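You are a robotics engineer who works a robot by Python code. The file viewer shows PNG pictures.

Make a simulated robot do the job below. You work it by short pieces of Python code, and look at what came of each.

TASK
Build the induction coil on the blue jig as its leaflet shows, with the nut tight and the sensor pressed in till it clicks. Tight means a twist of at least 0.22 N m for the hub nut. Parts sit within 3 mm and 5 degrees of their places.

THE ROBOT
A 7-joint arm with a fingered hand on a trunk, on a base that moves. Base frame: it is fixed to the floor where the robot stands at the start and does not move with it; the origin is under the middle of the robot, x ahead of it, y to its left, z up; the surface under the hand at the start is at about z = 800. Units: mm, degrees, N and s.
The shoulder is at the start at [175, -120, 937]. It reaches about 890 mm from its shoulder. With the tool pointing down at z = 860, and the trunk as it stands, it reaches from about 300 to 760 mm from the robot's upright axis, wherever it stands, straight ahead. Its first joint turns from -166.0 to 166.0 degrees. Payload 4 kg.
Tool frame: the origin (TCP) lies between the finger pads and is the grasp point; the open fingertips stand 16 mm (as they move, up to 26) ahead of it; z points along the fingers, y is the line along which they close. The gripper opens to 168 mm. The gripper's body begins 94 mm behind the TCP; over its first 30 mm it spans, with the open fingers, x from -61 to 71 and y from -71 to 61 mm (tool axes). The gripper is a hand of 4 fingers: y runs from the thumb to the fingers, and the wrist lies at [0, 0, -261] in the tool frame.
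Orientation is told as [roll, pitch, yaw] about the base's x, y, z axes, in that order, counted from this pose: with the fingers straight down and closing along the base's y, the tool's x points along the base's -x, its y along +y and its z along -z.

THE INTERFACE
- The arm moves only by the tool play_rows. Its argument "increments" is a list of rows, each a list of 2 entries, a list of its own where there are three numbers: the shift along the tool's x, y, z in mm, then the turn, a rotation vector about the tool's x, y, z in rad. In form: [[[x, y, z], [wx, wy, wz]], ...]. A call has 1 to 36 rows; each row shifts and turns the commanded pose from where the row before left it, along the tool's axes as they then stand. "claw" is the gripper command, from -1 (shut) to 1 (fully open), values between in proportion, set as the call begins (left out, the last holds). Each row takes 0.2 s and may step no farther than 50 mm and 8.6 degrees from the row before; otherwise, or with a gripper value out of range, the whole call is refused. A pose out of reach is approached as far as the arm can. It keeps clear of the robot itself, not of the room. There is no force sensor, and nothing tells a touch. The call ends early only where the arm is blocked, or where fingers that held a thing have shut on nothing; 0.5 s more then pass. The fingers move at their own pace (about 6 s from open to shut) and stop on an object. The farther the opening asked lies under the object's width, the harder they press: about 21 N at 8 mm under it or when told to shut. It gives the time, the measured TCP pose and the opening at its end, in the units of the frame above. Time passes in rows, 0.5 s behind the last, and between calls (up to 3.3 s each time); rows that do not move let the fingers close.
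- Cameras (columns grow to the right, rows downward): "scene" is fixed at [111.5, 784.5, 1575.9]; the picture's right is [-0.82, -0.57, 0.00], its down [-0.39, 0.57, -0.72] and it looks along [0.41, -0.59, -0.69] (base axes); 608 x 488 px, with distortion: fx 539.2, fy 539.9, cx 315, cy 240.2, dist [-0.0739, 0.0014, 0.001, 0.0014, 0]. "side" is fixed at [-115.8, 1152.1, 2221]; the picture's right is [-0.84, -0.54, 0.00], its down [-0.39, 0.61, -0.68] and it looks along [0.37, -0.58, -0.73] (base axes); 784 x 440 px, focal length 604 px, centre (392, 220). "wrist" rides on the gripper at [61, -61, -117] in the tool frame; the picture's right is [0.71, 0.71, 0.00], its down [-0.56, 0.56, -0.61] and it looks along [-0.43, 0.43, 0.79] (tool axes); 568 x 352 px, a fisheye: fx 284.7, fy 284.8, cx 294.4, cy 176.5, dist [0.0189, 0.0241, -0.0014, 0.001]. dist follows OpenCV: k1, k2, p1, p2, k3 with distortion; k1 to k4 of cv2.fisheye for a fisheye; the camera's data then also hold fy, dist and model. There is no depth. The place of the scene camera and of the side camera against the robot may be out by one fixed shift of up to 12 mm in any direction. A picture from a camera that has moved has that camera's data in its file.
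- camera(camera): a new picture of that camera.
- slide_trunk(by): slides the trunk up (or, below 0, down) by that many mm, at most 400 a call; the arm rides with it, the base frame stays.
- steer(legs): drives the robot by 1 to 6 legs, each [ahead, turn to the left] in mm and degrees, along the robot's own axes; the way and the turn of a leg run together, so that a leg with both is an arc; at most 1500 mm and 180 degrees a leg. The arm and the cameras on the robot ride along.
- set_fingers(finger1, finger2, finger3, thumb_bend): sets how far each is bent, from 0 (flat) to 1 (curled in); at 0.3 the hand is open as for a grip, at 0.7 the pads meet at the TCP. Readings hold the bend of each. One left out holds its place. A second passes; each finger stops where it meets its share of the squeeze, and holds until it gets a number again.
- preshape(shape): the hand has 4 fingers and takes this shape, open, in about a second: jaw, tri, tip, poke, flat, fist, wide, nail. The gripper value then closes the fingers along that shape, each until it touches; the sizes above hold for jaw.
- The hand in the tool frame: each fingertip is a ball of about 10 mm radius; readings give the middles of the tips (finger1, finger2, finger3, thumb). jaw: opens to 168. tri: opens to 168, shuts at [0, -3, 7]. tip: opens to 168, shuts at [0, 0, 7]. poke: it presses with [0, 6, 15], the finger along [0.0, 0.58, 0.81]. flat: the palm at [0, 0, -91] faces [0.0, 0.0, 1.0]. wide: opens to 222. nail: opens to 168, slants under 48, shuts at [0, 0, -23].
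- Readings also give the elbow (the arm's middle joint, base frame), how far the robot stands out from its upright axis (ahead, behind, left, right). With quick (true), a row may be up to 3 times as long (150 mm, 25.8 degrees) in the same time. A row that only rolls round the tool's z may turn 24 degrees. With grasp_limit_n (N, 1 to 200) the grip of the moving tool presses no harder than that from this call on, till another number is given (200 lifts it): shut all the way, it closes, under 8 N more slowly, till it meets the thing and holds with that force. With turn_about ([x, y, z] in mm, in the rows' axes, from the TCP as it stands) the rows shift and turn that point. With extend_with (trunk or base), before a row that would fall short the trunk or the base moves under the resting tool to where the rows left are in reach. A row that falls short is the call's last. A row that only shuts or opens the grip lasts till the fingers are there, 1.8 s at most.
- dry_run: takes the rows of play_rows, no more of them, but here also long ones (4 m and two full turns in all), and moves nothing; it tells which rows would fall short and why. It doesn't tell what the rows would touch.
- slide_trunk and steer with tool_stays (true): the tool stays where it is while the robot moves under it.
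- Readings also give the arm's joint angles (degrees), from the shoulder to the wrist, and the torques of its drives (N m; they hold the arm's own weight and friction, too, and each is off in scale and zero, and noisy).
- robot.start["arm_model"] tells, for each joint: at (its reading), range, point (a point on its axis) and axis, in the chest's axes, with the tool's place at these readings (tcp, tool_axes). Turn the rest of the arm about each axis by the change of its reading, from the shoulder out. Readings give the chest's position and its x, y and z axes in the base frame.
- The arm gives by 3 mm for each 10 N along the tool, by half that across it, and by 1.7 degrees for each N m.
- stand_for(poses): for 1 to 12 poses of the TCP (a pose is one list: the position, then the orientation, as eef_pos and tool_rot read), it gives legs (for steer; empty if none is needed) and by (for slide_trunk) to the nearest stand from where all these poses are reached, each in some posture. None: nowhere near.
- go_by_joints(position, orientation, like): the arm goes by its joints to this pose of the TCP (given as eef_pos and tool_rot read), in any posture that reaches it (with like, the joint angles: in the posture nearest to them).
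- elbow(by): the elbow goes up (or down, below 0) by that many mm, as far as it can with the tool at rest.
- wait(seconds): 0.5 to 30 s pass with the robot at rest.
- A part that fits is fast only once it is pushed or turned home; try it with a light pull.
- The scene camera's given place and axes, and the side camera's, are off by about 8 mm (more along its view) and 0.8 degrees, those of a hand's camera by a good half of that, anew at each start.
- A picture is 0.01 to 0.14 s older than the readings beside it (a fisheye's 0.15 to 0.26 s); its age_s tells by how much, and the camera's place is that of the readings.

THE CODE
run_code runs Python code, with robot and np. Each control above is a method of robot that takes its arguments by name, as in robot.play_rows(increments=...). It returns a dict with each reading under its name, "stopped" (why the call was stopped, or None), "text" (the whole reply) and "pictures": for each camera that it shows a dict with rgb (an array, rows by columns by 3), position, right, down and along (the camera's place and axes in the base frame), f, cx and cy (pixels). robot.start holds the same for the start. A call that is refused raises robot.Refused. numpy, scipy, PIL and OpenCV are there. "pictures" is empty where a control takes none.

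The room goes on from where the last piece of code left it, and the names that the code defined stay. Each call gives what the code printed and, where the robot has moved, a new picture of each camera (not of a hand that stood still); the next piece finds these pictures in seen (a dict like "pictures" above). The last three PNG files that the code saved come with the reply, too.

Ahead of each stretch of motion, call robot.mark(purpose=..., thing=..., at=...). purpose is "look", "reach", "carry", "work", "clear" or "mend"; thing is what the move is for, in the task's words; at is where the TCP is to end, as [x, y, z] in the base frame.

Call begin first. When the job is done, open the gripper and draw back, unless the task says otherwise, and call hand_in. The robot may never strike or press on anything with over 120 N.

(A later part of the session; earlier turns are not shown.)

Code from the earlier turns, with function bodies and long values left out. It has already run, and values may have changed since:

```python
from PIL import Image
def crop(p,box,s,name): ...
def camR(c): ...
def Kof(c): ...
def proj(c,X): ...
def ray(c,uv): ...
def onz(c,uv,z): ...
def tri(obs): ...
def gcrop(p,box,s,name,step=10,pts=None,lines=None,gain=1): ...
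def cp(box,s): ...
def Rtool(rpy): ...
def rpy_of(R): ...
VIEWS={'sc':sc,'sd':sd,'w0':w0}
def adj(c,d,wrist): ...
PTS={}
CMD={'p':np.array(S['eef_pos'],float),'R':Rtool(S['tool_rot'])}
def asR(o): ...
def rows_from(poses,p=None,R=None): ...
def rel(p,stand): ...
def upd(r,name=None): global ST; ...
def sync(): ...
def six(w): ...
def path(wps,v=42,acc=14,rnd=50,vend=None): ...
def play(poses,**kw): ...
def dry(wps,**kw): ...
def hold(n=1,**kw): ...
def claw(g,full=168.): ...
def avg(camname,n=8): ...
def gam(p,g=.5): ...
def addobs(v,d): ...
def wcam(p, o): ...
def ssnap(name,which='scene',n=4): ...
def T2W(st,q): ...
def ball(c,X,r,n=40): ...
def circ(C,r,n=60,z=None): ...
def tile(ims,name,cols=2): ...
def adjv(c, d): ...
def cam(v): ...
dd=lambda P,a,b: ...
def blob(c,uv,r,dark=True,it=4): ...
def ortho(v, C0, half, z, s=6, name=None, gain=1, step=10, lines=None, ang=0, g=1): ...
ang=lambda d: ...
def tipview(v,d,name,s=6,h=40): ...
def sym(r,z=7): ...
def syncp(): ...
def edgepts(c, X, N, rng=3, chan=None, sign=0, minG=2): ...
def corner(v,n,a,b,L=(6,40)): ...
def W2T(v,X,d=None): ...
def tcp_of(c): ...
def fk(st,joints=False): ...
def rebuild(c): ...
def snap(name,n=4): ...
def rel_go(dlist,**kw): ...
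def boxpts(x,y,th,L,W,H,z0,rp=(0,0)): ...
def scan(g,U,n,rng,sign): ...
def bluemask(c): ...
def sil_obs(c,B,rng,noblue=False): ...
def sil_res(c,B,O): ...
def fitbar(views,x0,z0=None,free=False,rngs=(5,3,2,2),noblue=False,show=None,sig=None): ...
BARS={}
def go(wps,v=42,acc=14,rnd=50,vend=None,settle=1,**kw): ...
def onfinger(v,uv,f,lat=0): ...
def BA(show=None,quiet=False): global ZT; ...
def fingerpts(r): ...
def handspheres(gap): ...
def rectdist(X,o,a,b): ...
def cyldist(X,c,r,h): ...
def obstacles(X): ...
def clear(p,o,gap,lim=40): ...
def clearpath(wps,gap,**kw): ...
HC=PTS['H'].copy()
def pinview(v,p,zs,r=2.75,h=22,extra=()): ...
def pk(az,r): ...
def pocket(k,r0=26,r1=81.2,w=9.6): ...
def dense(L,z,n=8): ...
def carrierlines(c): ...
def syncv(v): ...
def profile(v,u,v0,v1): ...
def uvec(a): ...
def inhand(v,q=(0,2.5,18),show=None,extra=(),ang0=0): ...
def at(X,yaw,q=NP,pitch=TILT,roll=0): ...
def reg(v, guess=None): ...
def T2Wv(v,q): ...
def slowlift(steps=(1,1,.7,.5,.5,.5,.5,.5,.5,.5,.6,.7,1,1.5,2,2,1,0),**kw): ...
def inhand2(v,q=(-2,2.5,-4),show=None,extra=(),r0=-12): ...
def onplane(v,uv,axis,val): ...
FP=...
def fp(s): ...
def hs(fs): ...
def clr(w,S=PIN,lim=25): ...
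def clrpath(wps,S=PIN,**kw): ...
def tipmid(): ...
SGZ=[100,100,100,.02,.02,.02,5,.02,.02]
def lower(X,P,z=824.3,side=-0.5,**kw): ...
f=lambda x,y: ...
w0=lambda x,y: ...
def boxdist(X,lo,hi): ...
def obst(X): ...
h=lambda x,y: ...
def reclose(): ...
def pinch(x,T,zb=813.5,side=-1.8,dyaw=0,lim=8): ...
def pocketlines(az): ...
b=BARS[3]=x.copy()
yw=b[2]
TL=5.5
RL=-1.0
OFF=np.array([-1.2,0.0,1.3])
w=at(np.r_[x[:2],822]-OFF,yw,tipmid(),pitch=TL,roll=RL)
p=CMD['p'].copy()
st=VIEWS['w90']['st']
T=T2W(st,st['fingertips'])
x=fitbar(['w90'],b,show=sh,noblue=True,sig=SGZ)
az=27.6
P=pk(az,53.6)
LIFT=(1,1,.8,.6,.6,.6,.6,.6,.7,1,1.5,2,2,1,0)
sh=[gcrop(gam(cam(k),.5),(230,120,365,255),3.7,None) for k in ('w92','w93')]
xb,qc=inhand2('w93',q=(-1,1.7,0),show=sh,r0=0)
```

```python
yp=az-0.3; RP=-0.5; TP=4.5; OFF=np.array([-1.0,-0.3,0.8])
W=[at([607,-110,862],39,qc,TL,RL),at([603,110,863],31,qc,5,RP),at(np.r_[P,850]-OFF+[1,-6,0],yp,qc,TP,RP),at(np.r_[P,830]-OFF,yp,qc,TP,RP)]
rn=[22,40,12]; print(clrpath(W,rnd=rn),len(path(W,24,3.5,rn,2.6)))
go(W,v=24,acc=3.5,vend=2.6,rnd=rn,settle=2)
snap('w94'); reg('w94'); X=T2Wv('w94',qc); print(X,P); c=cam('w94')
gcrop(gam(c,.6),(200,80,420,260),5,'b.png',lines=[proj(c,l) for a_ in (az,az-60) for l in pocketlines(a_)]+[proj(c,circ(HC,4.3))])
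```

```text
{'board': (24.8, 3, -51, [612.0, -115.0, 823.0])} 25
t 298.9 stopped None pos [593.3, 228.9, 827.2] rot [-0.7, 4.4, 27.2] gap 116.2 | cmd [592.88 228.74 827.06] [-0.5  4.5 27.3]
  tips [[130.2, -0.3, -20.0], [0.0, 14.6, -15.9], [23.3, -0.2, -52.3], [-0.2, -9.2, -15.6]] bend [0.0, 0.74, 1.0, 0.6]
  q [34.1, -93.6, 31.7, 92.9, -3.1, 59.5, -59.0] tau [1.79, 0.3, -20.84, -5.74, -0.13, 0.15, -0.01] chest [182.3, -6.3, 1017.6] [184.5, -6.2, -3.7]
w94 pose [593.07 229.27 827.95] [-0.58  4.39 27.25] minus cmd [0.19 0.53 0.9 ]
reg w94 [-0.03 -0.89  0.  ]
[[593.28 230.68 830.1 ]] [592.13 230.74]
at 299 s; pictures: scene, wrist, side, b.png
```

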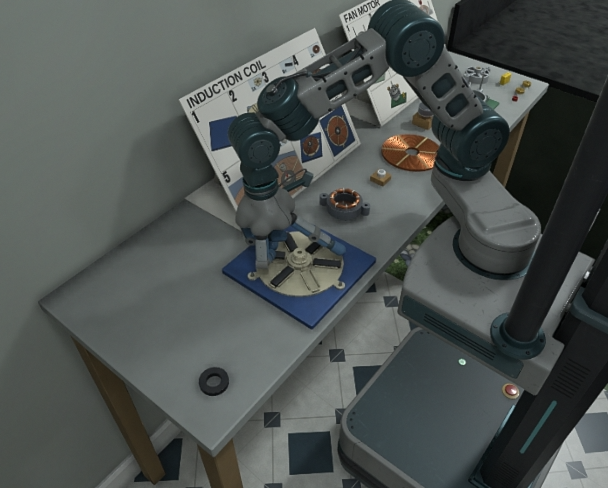

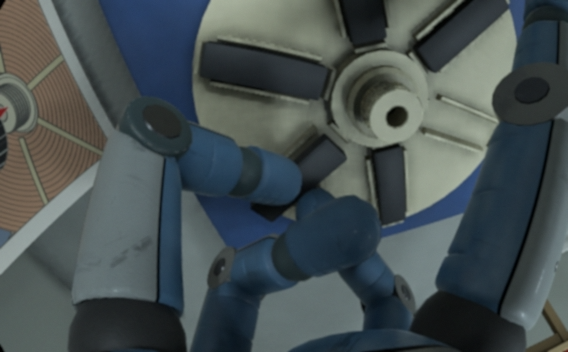

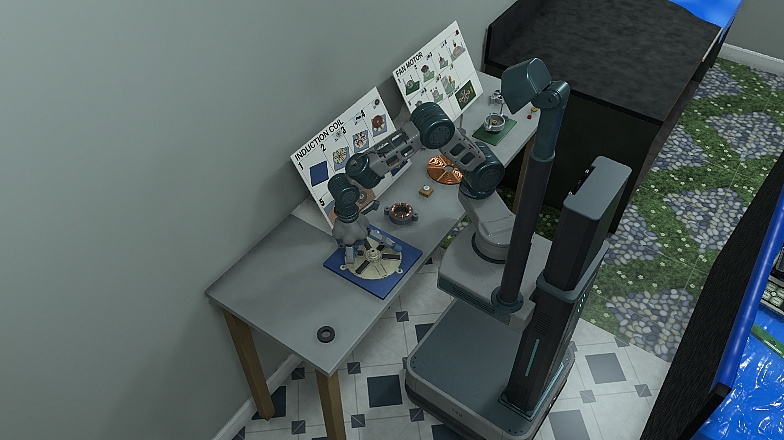

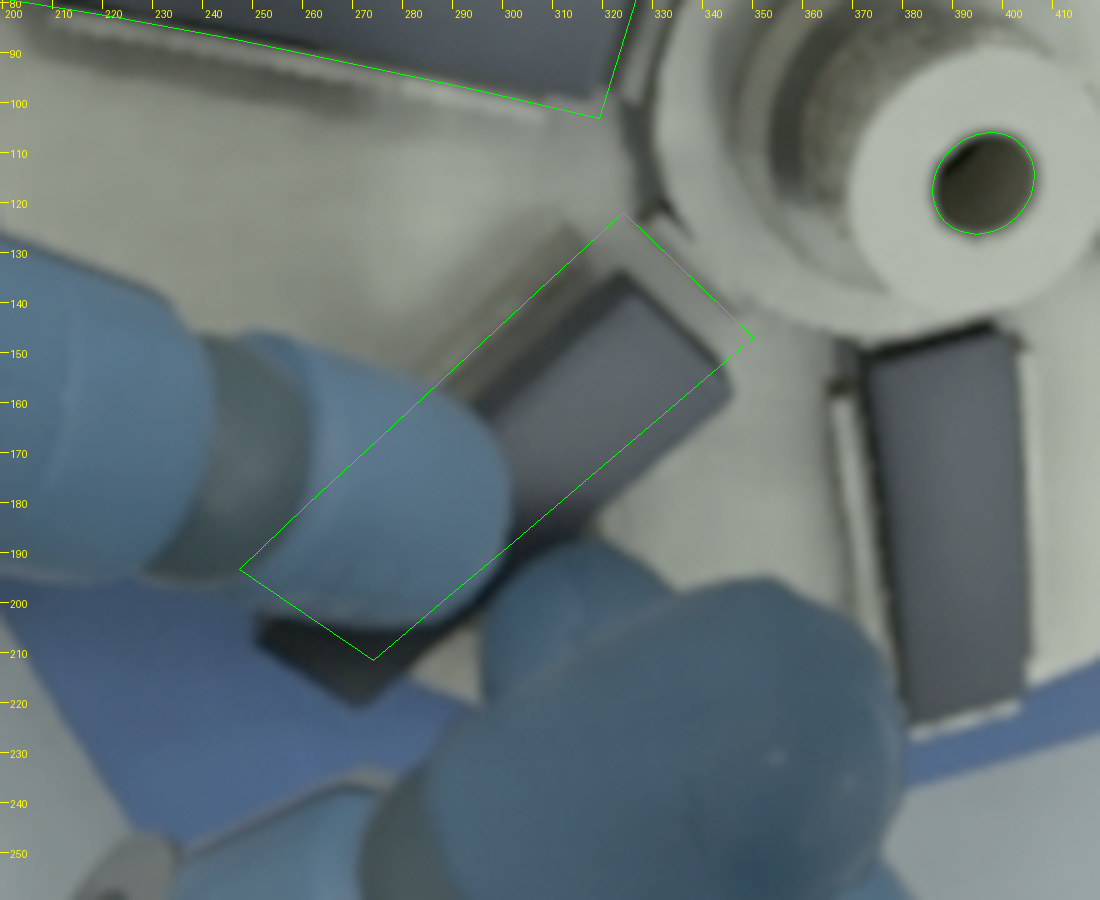

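```python
lower(X,P,z=823.6,side=-0.3)
snap('w95'); reg('w95'); X=T2Wv('w95',qc); print(X,P); c=cam('w95')
gcrop(gam(c,.6),(200,80,420,260),5,'b.png',lines=[proj(c,l) for a_ in (az,) for l in pocketlines(a_)]+[proj(c,circ(HC,4.3))])
```

```text
d [-1.02 -0.2  -6.5 ]
t 300.0 stopped None pos [592.6, 228.1, 820.9] rot [-0.7, 4.5, 27.2] gap 115.9 | cmd [591.86 228.54 820.56] [-0.5  4.5 27.3]
  tips [[130.2, -0.3, -20.0], [0.1, 11.4, -17.6], [23.3, -0.2, -52.3], [-0.1, -7.3, -15.7]] bend [0.0, 0.75, 1.0, 0.61]
  q [34.3, -93.8, 32.3, 93.5, -3.0, 58.4, -59.2] tau [1.46, 0.1, -20.69, -5.76, -0.07, 0.08, 0.01] chest [182.3, -6.3, 1017.6] [184.5, -6.2, -3.7]
w95 pose [592.84 227.75 821.19] [-0.59  4.47 27.27] minus cmd [ 0.97 -0.79  0.63]
reg w95 [-0.72  0.2   0.  ]
[[592.36 230.25 823.33]] [592.13 230.74]
at 300 s; pictures: scene, wrist, side, b.png
```

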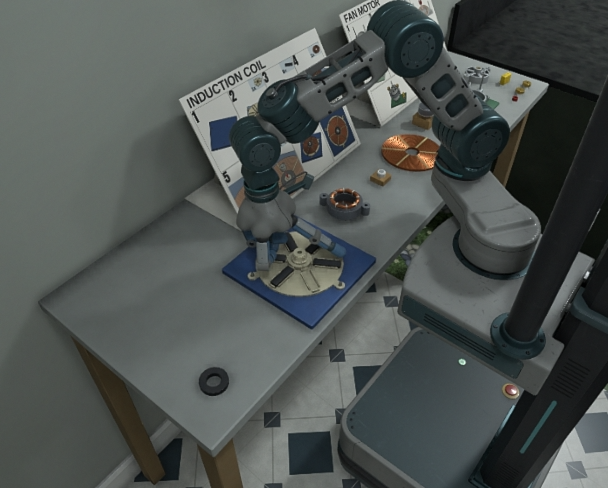

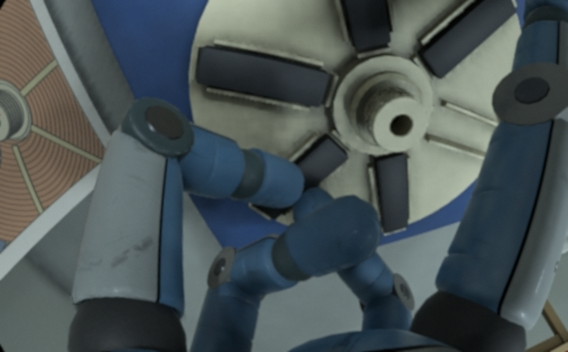

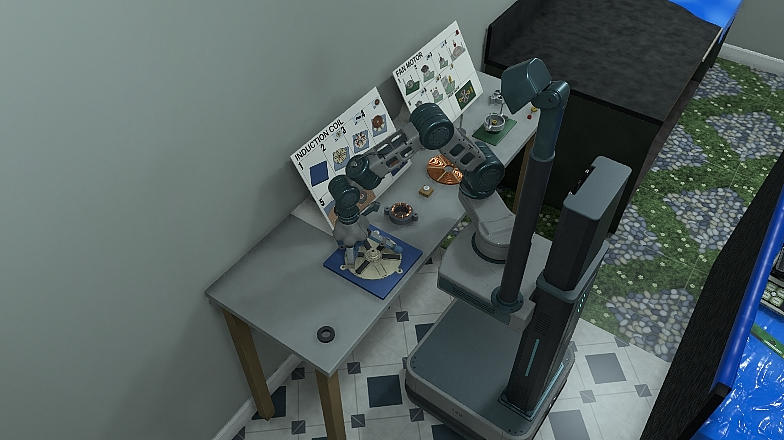

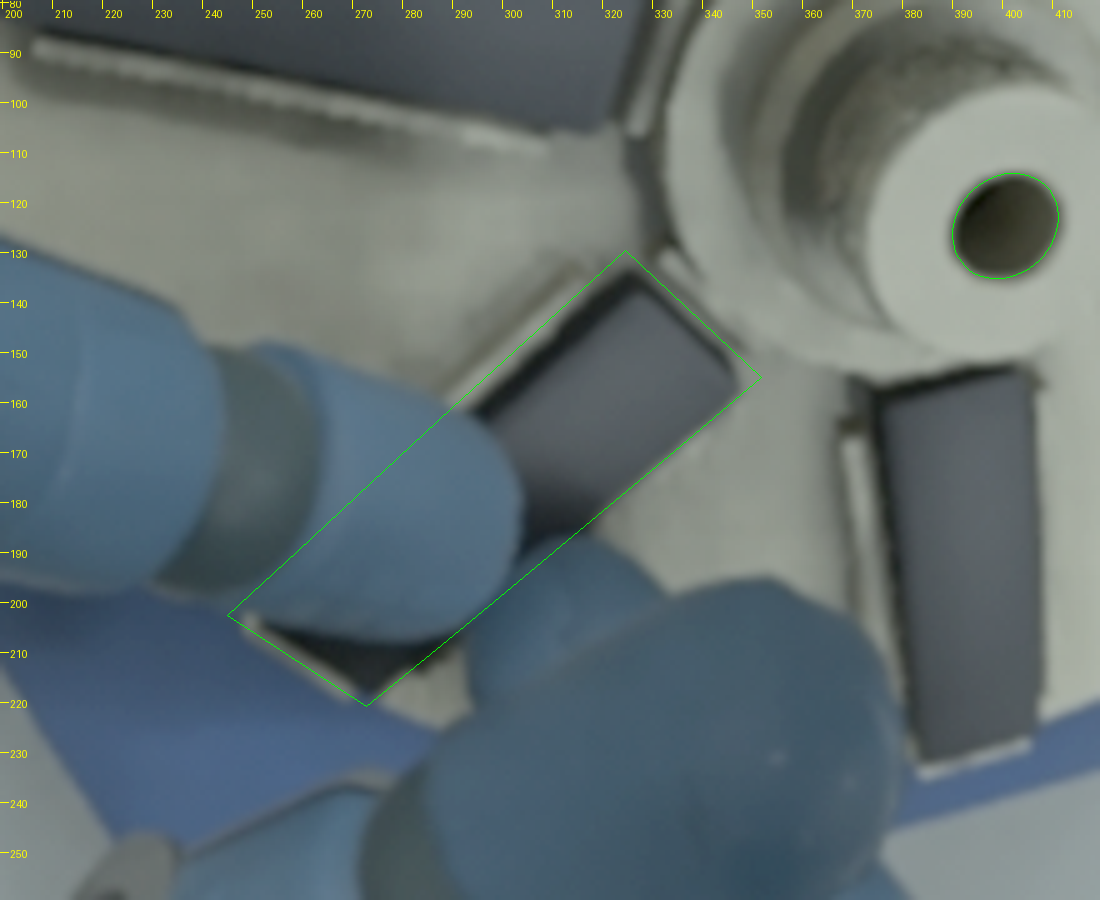

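```python
sh=[]; x6=fitbar(['w1','w87'],BARS[6],show=sh,noblue=True,rngs=(4,3,2,2)); fitbar(['w1'],BARS[6],noblue=True); fitbar(['w87'],BARS[6],noblue=True); tile(sh,'c.png')
def edges(c): 
    f=lambda a,b_:proj(c,np.linspace(PTS[a],PTS[b_],30)); return [f('LBR','LTR'),f('FBL','FTL')]
c=cam('w1'); gcrop(gam(c,.5),(0,0,400,352),3,'a.png',step=20,lines=edges(c))
c=cam('w87'); a=gcrop(gam(c,.5),(0,0,160,180),5,None,lines=edges(c))
c=cam('sc69'); a2=gcrop(gam(c,.6),(280,0,400,160),5.6,None,lines=edges(c)); tile([a,a2],'b.png')
```

```text
['w1', 'w87'] [ 809.28 -289.28    1.62   52.09   15.38    6.01  800.76    0.     -0.  ] n [50, 33] med 0.32490614360514947
['w1'] [ 809.73 -289.4     1.37   52.05   15.21    6.    800.77   -0.     -0.  ] n [50] med 0.11750529558689414
['w87'] [ 807.59 -287.24    5.6    52.     15.13    6.    800.77    0.      0.  ] n [40] med 0.22969738420390118
at 300 s; pictures: c.png, a.png, b.png
```

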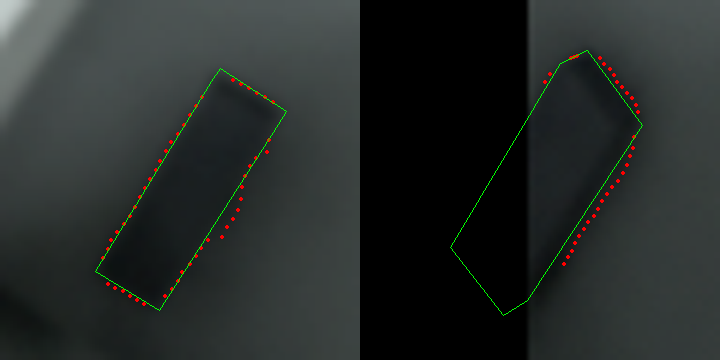

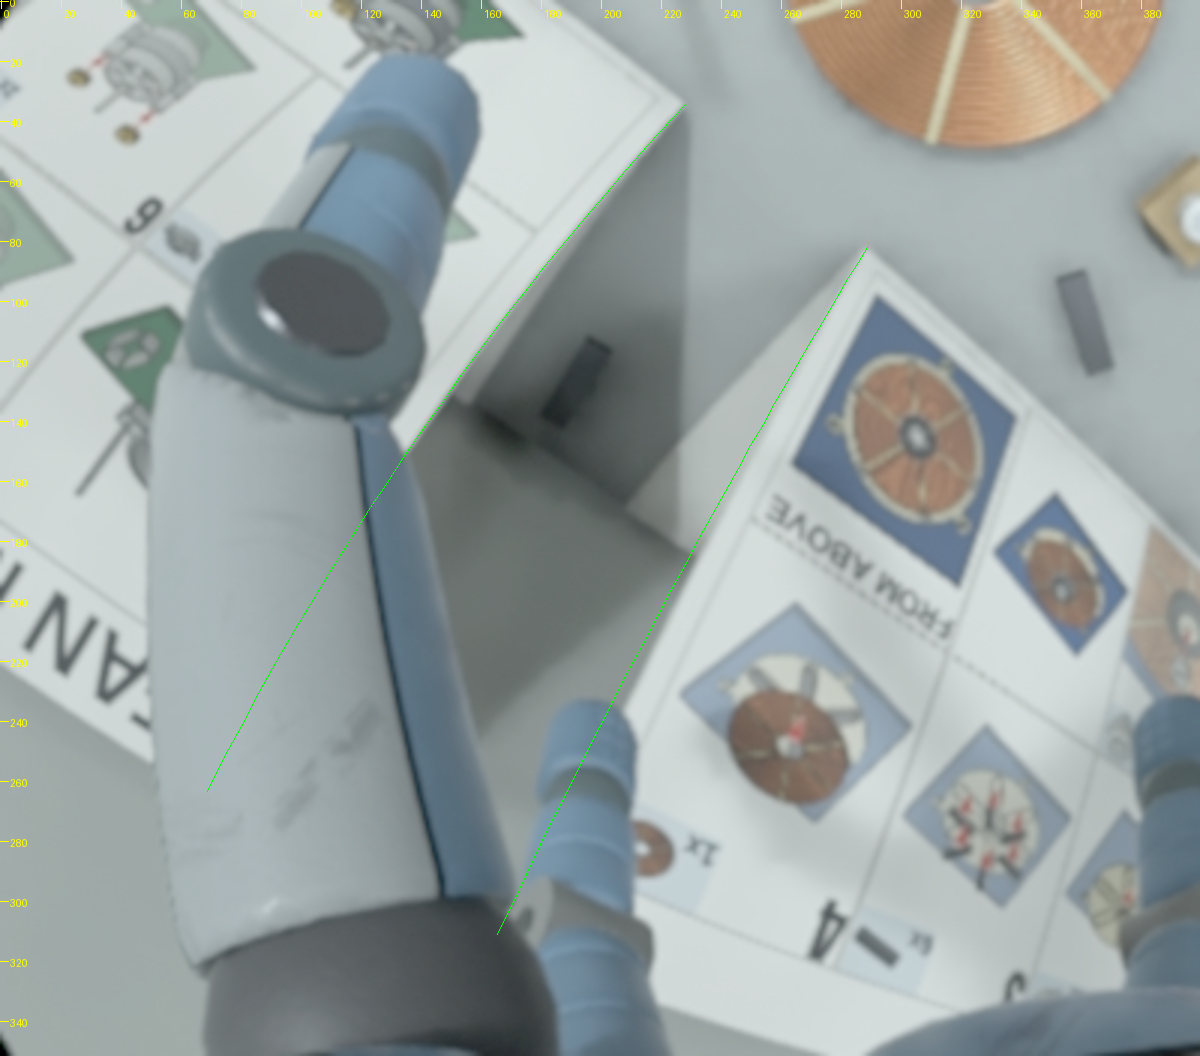

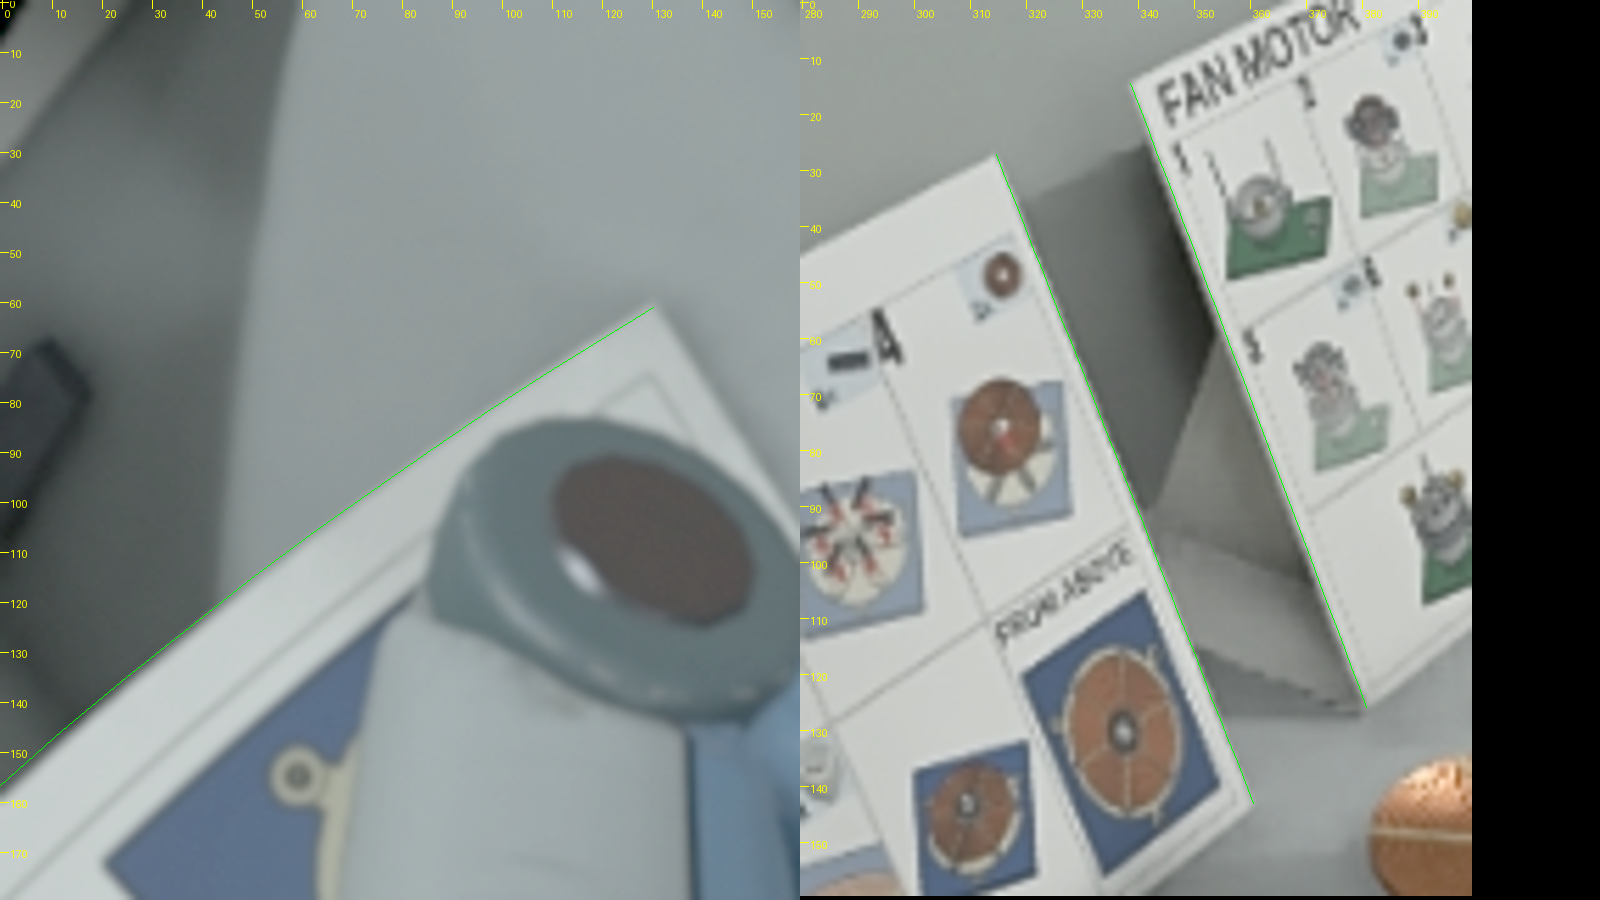

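```python
from scipy.optimize import minimize
BARS[6]=x6.copy()
FP['c83']=((33.5,-42.5),(3,-22.5),(-15,-12.5))
def margins(w,S,hook=1):
    w=six(w); X=w[:3]+S[:,:3]@Rtool(w[3:]).T; o=obst(X)
    floor=np.minimum(X[:,2]-800.5,cyldist(X,[545.3,-268.5],76,6.5))-S[:,3]; floor[S[:,4]==hook]=99
    return {'board':o['board']-S[:,3],'fan':o['fanboard']-S[:,3],'rotor':o['rotor']-S[:,3],'floor':floor}
def show_m(w,S): return {k:(round(float(v.min()),1),int(S[v.argmin(),4]),int(S[v.argmin(),2])) for k,v in margins(w,S).items()}
def best(r,yt,thumb='out',cl=3.,starts=((0,0,-95),)):
    S=hs(['c83',r,'curl',thumb]); tip=np.r_[0,fp(r)[2]]; res=[]
    for s0 in starts:
        f=lambda v:at([v[0],yt,811.5],v[3],tip,v[2],v[1])
        s=minimize(lambda v:-v[0],[770,*s0],constraints=[{'type':'ineq','fun':lambda v:np.concatenate(list(margins(f(v),S).values()))-cl}],bounds=[(700,850),(-40,40),(-25,25),(-150,-40)],method='SLSQP',options={'maxiter':100})
        m=show_m(f(s.x),S)
        if min(v[0] for v in m.values())>cl-.3: res.append((s.x,m))
    return sorted(res,key=lambda t:-t[0][0])[:2]
for r in (94,105,112,118,126.6):
    for yt in (-307.5,-271):
        for v,m in best(r,yt,starts=((0,0,-95),(-8,0,-92),(-5,8,-110),(-5,-8,-75)))[:1]: print(r,yt,v.round(1),m)
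```

```text
94 -307.5 [ 798.3    4.9   17.3 -122. ] {'board': (3.0, 0, -79), 'fan': (3.0, 4, -110), 'rotor': (105.0, 2, -98), 'floor': (3.0, 3, -14)}
94 -271 [790.8   3.4  -8.  -84.5] {'board': (3.0, 0, -61), 'fan': (3.0, 2, -51), 'rotor': (89.0, 3, -14), 'floor': (3.0, 3, -14)}
105 -307.5 [ 799.3    2.7   17.7 -118.9] {'board': (3.0, 0, -70), 'fan': (3.0, 4, -110), 'rotor': (98.7, 2, -98), 'floor': (3.0, 0, -12)}
105 -271 [850.  -21.    1.5 -89. ] {'board': (3.0, 6, -261), 'fan': (3.0, 6, -261), 'rotor': (129.6, 3, -14), 'floor': (49.2, 0, -12)}
112 -307.5 [ 800.     0.3    4.3 -108.3] {'board': (3.0, 0, -79), 'fan': (3.0, 4, -112), 'rotor': (100.1, 2, -42), 'floor': (3.0, 3, -14)}
112 -271 [801.8  -4.2  -1.5 -88.3] {'board': (3.0, 0, -51), 'fan': (3.0, 2, -61), 'rotor': (103.4, 3, -14), 'floor': (17.0, 0, -12)}
118 -307.5 [ 803.2   -0.6    3.6 -107.2] {'board': (3.0, 0, -79), 'fan': (3.0, 2, -42), 'rotor': (98.5, 2, -42), 'floor': (3.0, 3, -14)}
118 -271 [806.2  -5.8  -1.8 -88.2] {'board': (3.0, 4, -112), 'fan': (3.0, 2, -61), 'rotor': (103.4, 3, -14), 'floor': (16.9, 0, -12)}
126.6 -307.5 [ 808.    -2.2    2.6 -105.8] {'board': (3.0, 0, -70), 'fan': (3.0, 2, -42), 'rotor': (96.5, 2, -42), 'floor': (3.0, 0, -12)}
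126.6 -271 [812.9  -9.5  -0.7 -88.8] {'board': (3.0, 0, -61), 'fan': (3.0, 2, -61), 'rotor': (107.6, 3, -14), 'floor': (20.0, 0, -12)}
at 300 s; pictures: none, as the robot has not moved
```

```python
HK=hs(['c83',126.6,'curl','out']); TIP=np.array([0,126.6,-14.6])
def bestpose(X,S=HK,tip=TIP,s0=(-6,0,-97)):
    f=lambda v:at(X,v[3],tip,v[2],v[1])
    s=minimize(lambda v:-v[0],[0,*s0],constraints=[{'type':'ineq','fun':lambda v:np.concatenate(list(margins(f(v),S).values()))-v[0]}],bounds=[(-50,50),(-30,30),(-10,10),(-150,-40)],method='SLSQP')
    print(X,s.x.round(1),show_m(f(s.x),S)); return f(s.x)
for xt in (792,796,800,805): wq=bestpose([xt,-289.6,815.5])
wD=bestpose([795,-289.6,815.5]); oD=wD[3:]
hook=lambda X,o=None:at(X,(o or oD)[2],TIP,(o or oD)[1],(o or oD)[0])
p=CMD['p'].copy()
W0=[[p[0],p[1],p[2]+45,-.5,4.5,27.3],[580,215,895,0,3,20]]
W1=[[545,-20,897,-3,0,-45],hook([690,-282,870])]
W2=[hook([765,-287,850]),hook([795,-289.6,828])]
W3=[wD,hook([640,-283,815.5])]
print(clrpath(W0+W1+W2+W3,HK,rnd=20)); dry(W0+W1+W2+W3,rnd=20); print(np.round(wD,1))
```

```text
[792, -289.6, 815.5] [ 14.2 -10.9  -3.  -95.2] {'board': (14.2, 4, -112), 'fan': (14.2, 2, -42), 'rotor': (97.3, 2, -42), 'floor': (27.6, 0, -12)}
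[796, -289.6, 815.5] [ 11.6 -11.4  -2.9 -95.4] {'board': (11.6, 0, -42), 'fan': (11.6, 2, -42), 'rotor': (100.6, 2, -42), 'floor': (28.8, 0, -12)}
[800, -289.6, 815.5] [  9.4 -12.1  -2.9 -95.6] {'board': (9.4, 0, -42), 'fan': (9.4, 2, -42), 'rotor': (104.1, 2, -42), 'floor': (30.2, 0, -12)}
[805, -289.6, 815.5] [  6.7 -10.3  -1.1 -96.9] {'board': (6.7, 0, -61), 'fan': (6.7, 2, -42), 'rotor': (104.7, 2, -42), 'floor': (25.9, 0, -12)}
[795, -289.6, 815.5] [ 12.2 -11.3  -2.9 -95.4] {'board': (12.2, 0, -42), 'fan': (12.2, 4, -112), 'rotor': (99.7, 2, -42), 'floor': (28.5, 0, -12)}
{'hub': (19.6, 0, -37, [592.0, 229.0, 830.0]), 'board': (5.7, 1, -14, [561.0, -228.0, 883.0]), 'fanboard': (14.5, 4, -112, [669.0, -277.0, 832.0])}
28 every row is in reach
fingertips at the last pose, as now bent (base frame): [[529.0, -140.0, 840.0], [527.0, -271.0, 842.0], [525.0, -246.0, 877.0], [508.0, -269.0, 844.0]]
[ 668.6 -277.2  826.   -11.3   -2.9  -95.4]
at 300 s; pictures: scene, wrist, side
```

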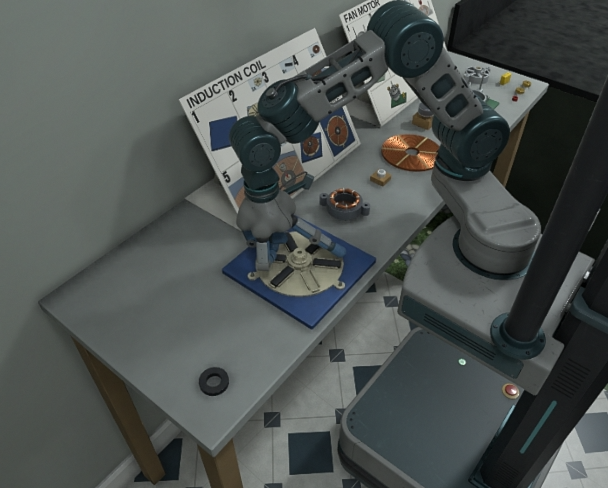

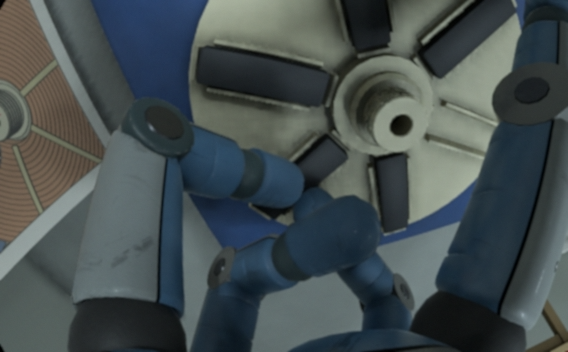

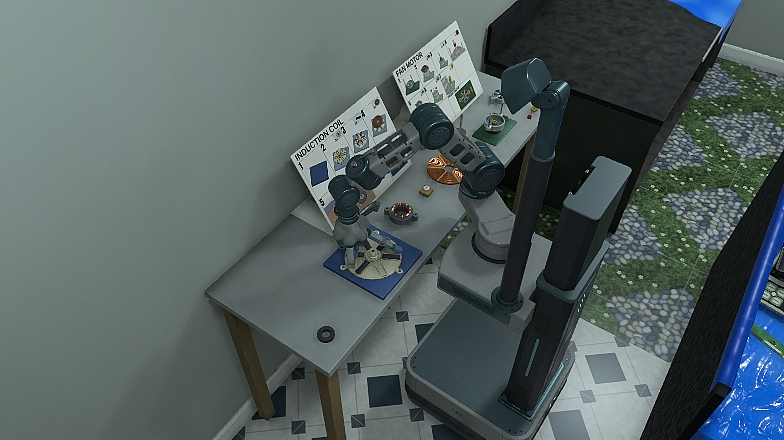

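```python
robot.mark(purpose='clear',thing='ferrite bar',at=[580.,215.,895.])
go(W0,v=26,acc=8,vend=16,rnd=20,settle=0,grasp_limit_n=200)
snap('w96')
robot.mark(purpose='reach',thing='ferrite bar between the leaflets',at=[float(v) for v in wD[:3]])
upd(robot.set_fingers(finger1=0.83,finger2=0.0,thumb_bend=0.0))
W1=[[535,-20,900,-3,0,-45],hook([674,-281,872])]
print(clrpath(W1,HK))
go(W1,v=36,acc=9,vend=7,settle=1)
snap('w97'); ssnap('sc97'); ssnap('sd97','side')
Image.fromarray(gam(cam('w97'),.6)).resize((1136,704),Image.BICUBIC).save('a.png')
```

```text
t 301.7 stopped None pos [578.7, 215.4, 896.3] rot [-0.1, 2.9, 20.0] gap 112.0 | cmd [580. 215. 895.] [-0.  3. 20.]
  tips [[127.4, -0.3, -14.5], [0.1, 11.4, -17.6], [23.3, -0.2, -52.3], [-0.1, -7.3, -15.7]] bend [0.0, 0.75, 1.0, 0.61]
  q [35.3, -95.0, 20.9, 95.0, -3.9, 66.5, -50.5] tau [1.18, 0.48, -18.13, -6.53, -0.17, 0.19, 0.02] chest [182.4, -6.1, 1017.6] [184.5, -6.2, -3.7]
w96 pose [579.43 215.23 896.56] [-0.13  2.89 19.96] minus cmd [-0.57  0.23  1.56]
t 303.0 stopped None pos [578.4, 215.1, 896.3] rot [-0.2, 2.8, 20.0] gap 106.1 | cmd [580. 215. 895.] [-0.  3. 20.]
  tips [[90.2, -0.4, 8.1], [0.0, 41.2, -1.9], [23.3, -0.2, -52.3], [0.2, -81.4, 2.7]] bend [0.32, 0.56, 1.0, 0.43]
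  q [35.3, -95.0, 20.9, 95.0, -3.9, 66.5, -50.5] tau [1.14, 0.33, -18.09, -6.31, -0.06, 0.11, 0.04] chest [182.3, -6.3, 1017.6] [184.5, -6.2, -3.7]
{'board': (19.9, 1, -14, [545.0, -227.0, 885.0])}
t 307.9 stopped None pos [545.3, -269.3, 884.5] rot [-11.2, -2.6, -95.6] gap 111.8 | cmd [ 547.6  -268.61  882.45] [-11.29  -2.94 -95.36]
  tips [[-11.5, -0.4, -12.9], [-0.4, 122.7, -13.1], [23.3, -0.2, -52.3], [0.4, -125.2, -15.1]] bend [0.82, 0.06, 1.0, 0.0]
  q [81.3, -72.8, 12.7, 110.1, 10.2, 67.8, -15.5] tau [1.41, 0.21, -15.33, -5.61, 0.01, 0.2, 0.07] chest [182.5, -5.0, 1015.8] [184.5, -6.2, -3.7]
w97 pose [ 544.83 -269.36  884.89] [-11.21  -2.65 -95.64] minus cmd [-2.77 -0.75  2.44]
at 308 s; pictures: scene, wrist, side, a.png
```

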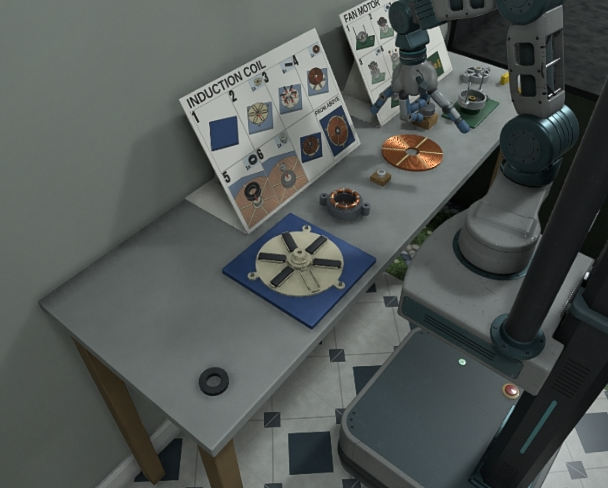

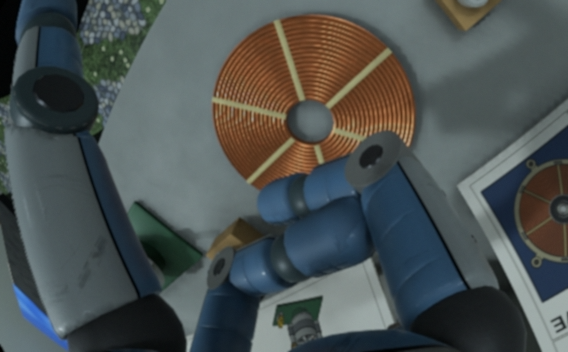

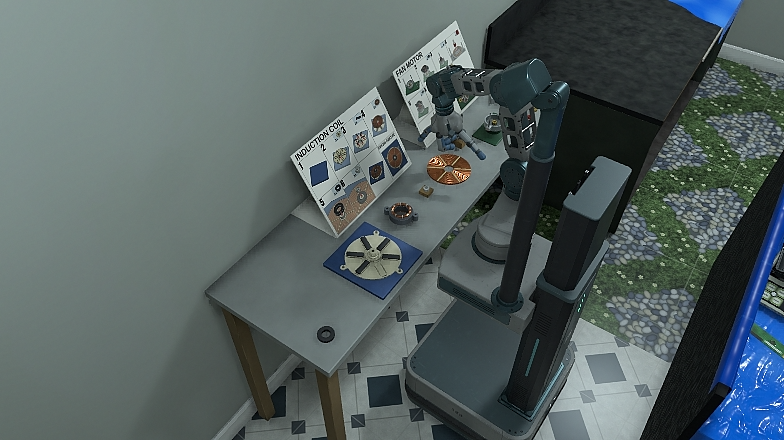

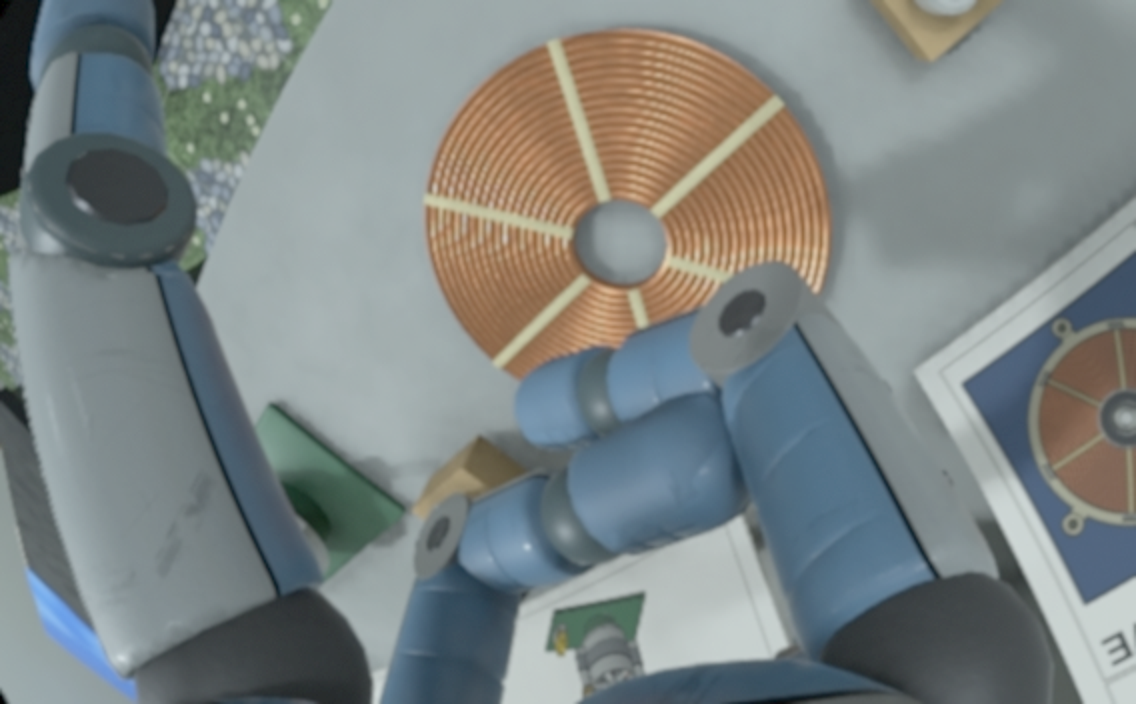

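```python
k1=onplane('w97',(371,156),1,-11); print('f1 pip',k1)
FP['c83']=((k1[0],k1[2]),(6,-24),(-11.5,-12.9)); HK=hs(['c83',126.6,'curl','out']); TIP=np.array([0,124.,-13.6]); OFF=np.array([-2.2,-0.6,1.8])
W2=[hook(np.array([762,-286.5,850])-OFF),hook(np.array([795,-289.6,823])-OFF)]
print(show_m(hook([795,-289.6,815]),HK),clrpath(W2,HK,rnd=20))
go(W2,v=14,acc=5,vend=2.5,rnd=20,settle=1)
snap('w98'); ssnap('sc98'); st=VIEWS['w98']['st']; T=T2W(st,st['fingertips']); print(T)
def tau(n=8): return np.mean([robot.camera(camera='side')['joint torques'] for _ in range(n)],0)
try: print(tau(6))
except Exception as e: print(e)
gcrop(gam(cam('sc98'),.6),(300,20,450,170),6,'b.png')
```

```text
f1 pip [ 42.54 -11.   -41.17]
{'board': (3.1, 0, -41), 'fan': (10.2, 2, -42), 'rotor': (101.1, 2, -42), 'floor': (28.6, 0, -12)} {'board': (3.5, 0, -41, [674.0, -277.0, 832.0]), 'fanboard': (11.6, 2, -42, [674.0, -277.0, 832.0])}
t 311.1 stopped None pos [671.4, -276.8, 834.1] rot [-11.1, -3.0, -95.6] gap 111.8 | cmd [ 673.53 -276.84  832.13] [-11.29  -2.94 -95.36]
  tips [[-11.5, -0.4, -12.9], [-0.4, 122.7, -13.1], [23.3, -0.2, -52.3], [0.4, -125.2, -15.1]] bend [0.82, 0.06, 1.0, 0.0]
  q [68.5, -61.0, 35.1, 86.9, 10.9, 68.4, -15.3] tau [1.45, 0.0, -21.34, -5.7, 0.08, 0.22, 0.03] chest [182.5, -6.1, 1017.0] [184.5, -6.2, -3.7]
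w98 pose [ 670.85 -276.49  834.84] [-11.1   -3.   -95.59] minus cmd [-2.68  0.35  2.71]
[[ 671.88 -287.46  848.16]
 [ 793.1  -289.41  824.11]
 [ 683.2  -251.62  884.91]
 [ 551.71 -262.39  873.68]]
'joint torques'
at 311 s; pictures: scene, wrist, side, b.png
```

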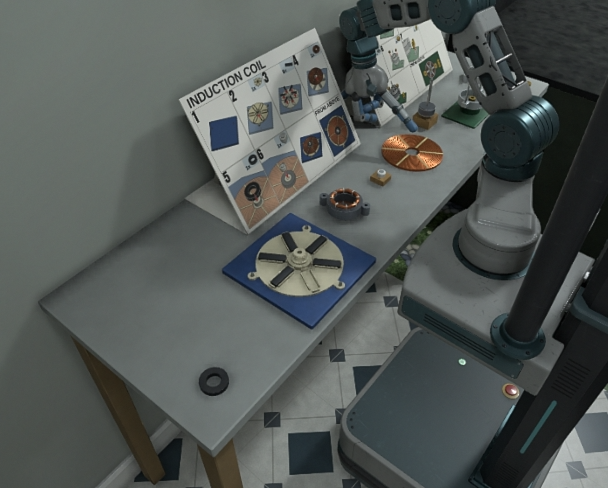

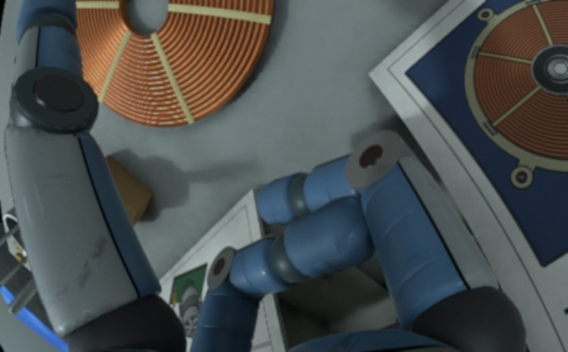

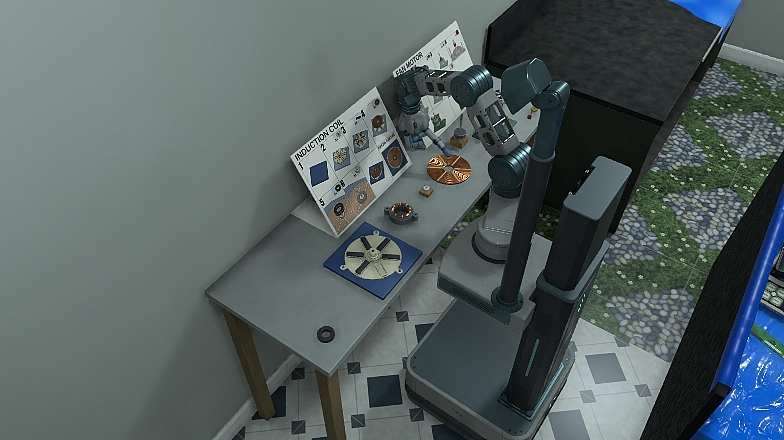

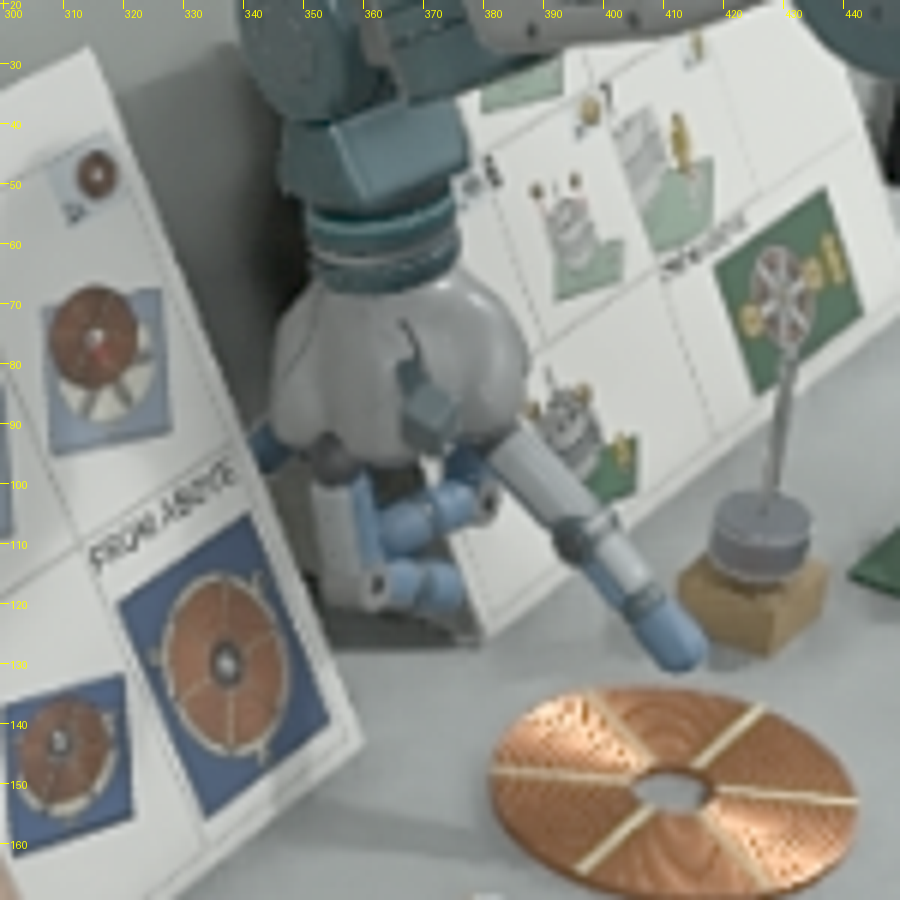

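```python
TIP=np.array([0,122.9,-13.1]); OFF=np.array([-2.4,0.1,2.2])
for yy in (-95.4,-94.5,-93.5,-92.5): print(yy,show_m(hook([793.5,-289.4,815.5],[-11.3,-2.9,yy]),HK))
oD=[-11.3,-2.9,-93.8]
w=hook(np.array([793.5,-289.4,813.3])-OFF)
go([[*((CMD['p']+w[:3])/2+[0,-1.5,0]),*oD],w],v=3,acc=2,vend=1.2,rnd=3,settle=1)
snap('w99'); st=VIEWS['w99']['st']; print(T2W(st,st['fingertips']))
```

```text
-95.4 {'board': (3.5, 0, -41), 'fan': (10.8, 2, -42), 'rotor': (101.3, 2, -42), 'floor': (29.4, 0, -12)}
-94.5 {'board': (5.2, 0, -41), 'fan': (9.6, 2, -42), 'rotor': (100.2, 2, -42), 'floor': (29.4, 0, -12)}
-93.5 {'board': (7.2, 0, -41), 'fan': (8.3, 2, -42), 'rotor': (98.9, 2, -42), 'floor': (29.4, 0, -12)}
-92.5 {'board': (9.1, 0, -41), 'fan': (7.1, 2, -42), 'rotor': (97.8, 2, -42), 'floor': (29.4, 0, -12)}
t 312.5 stopped None pos [671.8, -280.5, 826.6] rot [-10.3, -3.1, -94.3] gap 111.8 | cmd [ 673.12 -280.78  822.32] [-11.3  -2.9 -93.8]
  tips [[-11.5, -0.4, -12.9], [-0.4, 122.7, -13.1], [23.3, -0.2, -52.3], [0.4, -125.2, -15.1]] bend [0.82, 0.06, 1.0, 0.0]
  q [69.0, -61.0, 35.8, 87.7, 10.6, 66.2, -16.6] tau [1.57, 0.01, -19.69, -5.1, 0.04, 0.07, 0.06] chest [182.2, -6.1, 1017.1] [184.5, -6.2, -3.7]
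w99 pose [ 671.03 -281.26  826.45] [-10.37  -3.04 -94.28] minus cmd [-2.1  -0.48  4.13]
[[ 672.14 -292.18  839.81]
 [ 793.67 -291.33  817.29]
 [ 682.16 -256.02  876.63]
 [ 551.1  -269.89  863.77]]
at 313 s; pictures: scene, wrist, side
```

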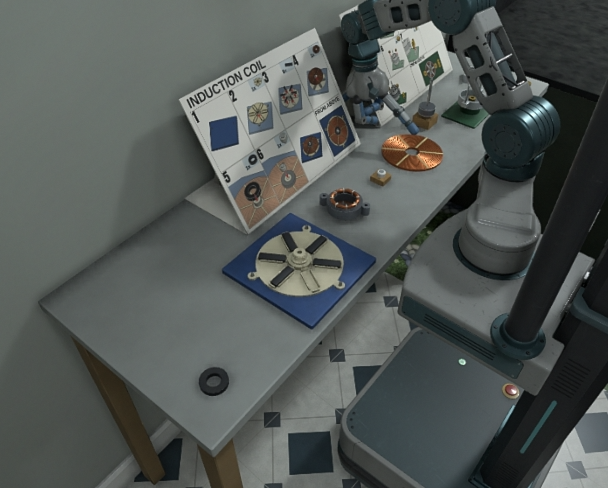

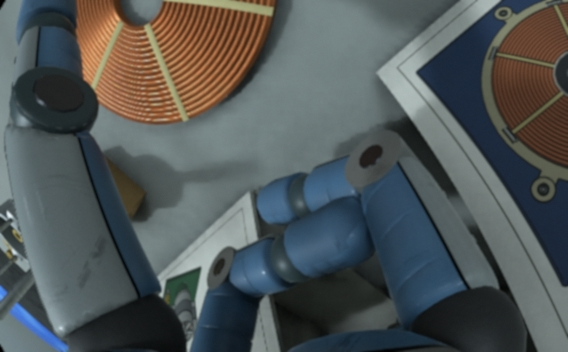

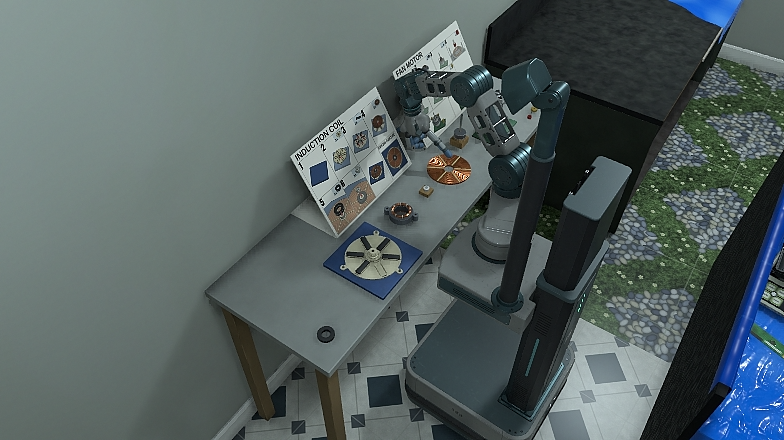

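```python
robot.mark(purpose='work',thing='ferrite bar between the leaflets',at=[520.,-275.,822.])
rel_go([[-30,1,0,0]],v=6,acc=2,settle=0)
snap('w100'); st=VIEWS['w100']['st']; print(T2W(st,st['fingertips']))
```

```text
t 314.4 stopped None pos [641.6, -281.6, 823.2] rot [-11.1, -2.8, -94.2] gap 111.8 | cmd [ 643.12 -279.78  822.32] [-11.3  -2.9 -93.8]
  tips [[-11.5, -0.4, -12.9], [0.1, 130.9, -17.6], [23.3, -0.2, -52.3], [0.4, -125.2, -15.1]] bend [0.82, 0.0, 1.0, 0.0]
  q [72.2, -64.0, 32.3, 94.1, 9.9, 63.9, -16.0] tau [0.9, 0.47, -20.02, -5.72, 0.11, 0.43, -0.01] chest [182.5, -6.1, 1017.0] [184.5, -6.2, -3.7]
w100 pose [ 641.19 -280.67  822.94] [-11.06  -2.9  -94.22] minus cmd [-1.93 -0.89  0.62]
[[ 642.47 -291.63  836.24]
 [ 772.66 -290.67  815.11]
 [ 652.9  -255.59  873.06]
 [ 521.71 -269.48  861.7 ]]
at 314 s; pictures: scene, wrist, side
```

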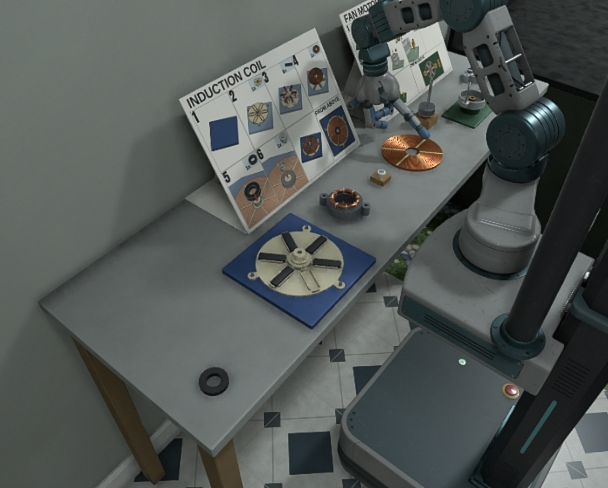

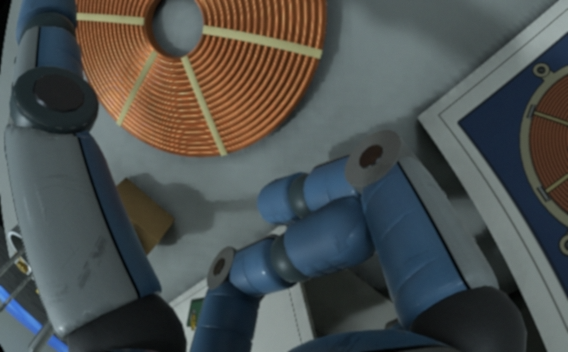

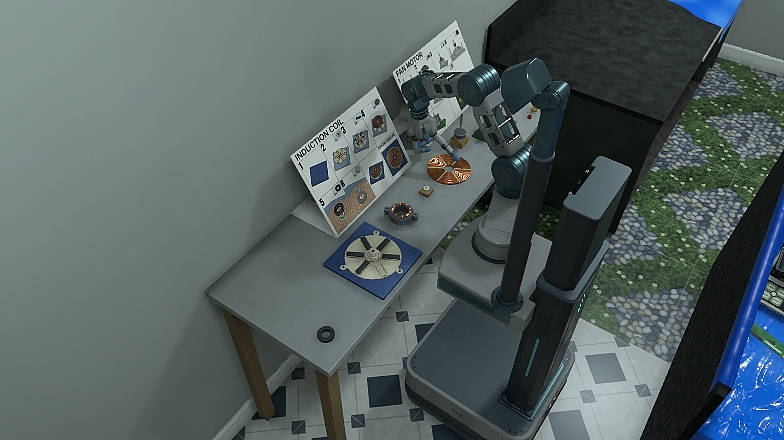

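```python
rel_go([[0,0,-3,0]],v=2,acc=2,settle=0)
snap('w101'); st=VIEWS['w101']['st']; print(T2W(st,st['fingertips']))
c=cam('w101'); gcrop(gam(c,.4),(340,200,500,352),6,'a.png',lines=[proj(c,boxpts(*BARS[6][:7]))[[1,3,7,5,1]]])
```

```text
t 315.4 stopped None pos [641.9, -281.6, 820.7] rot [-11.1, -2.8, -94.2] gap 111.8 | cmd [ 643.12 -279.78  819.32] [-11.3  -2.9 -93.8]
  tips [[-11.5, -0.4, -12.9], [0.1, 130.9, -17.6], [23.3, -0.2, -52.3], [0.4, -125.2, -15.1]] bend [0.82, 0.0, 1.0, 0.0]
  q [72.2, -63.9, 32.6, 94.2, 9.7, 63.5, -15.9] tau [0.99, 0.52, -19.69, -5.42, 0.03, 0.23, -0.01] chest [182.6, -6.2, 1017.0] [184.5, -6.2, -3.7]
w101 pose [ 641.59 -281.08  820.56] [-11.13  -2.88 -94.2 ] minus cmd [-1.53 -1.3   1.24]
[[ 642.89 -292.05  833.86]
 [ 773.05 -291.03  812.57]
 [ 653.36 -256.02  870.68]
 [ 522.16 -269.94  859.47]]
at 315 s; pictures: scene, wrist, side, a.png
```

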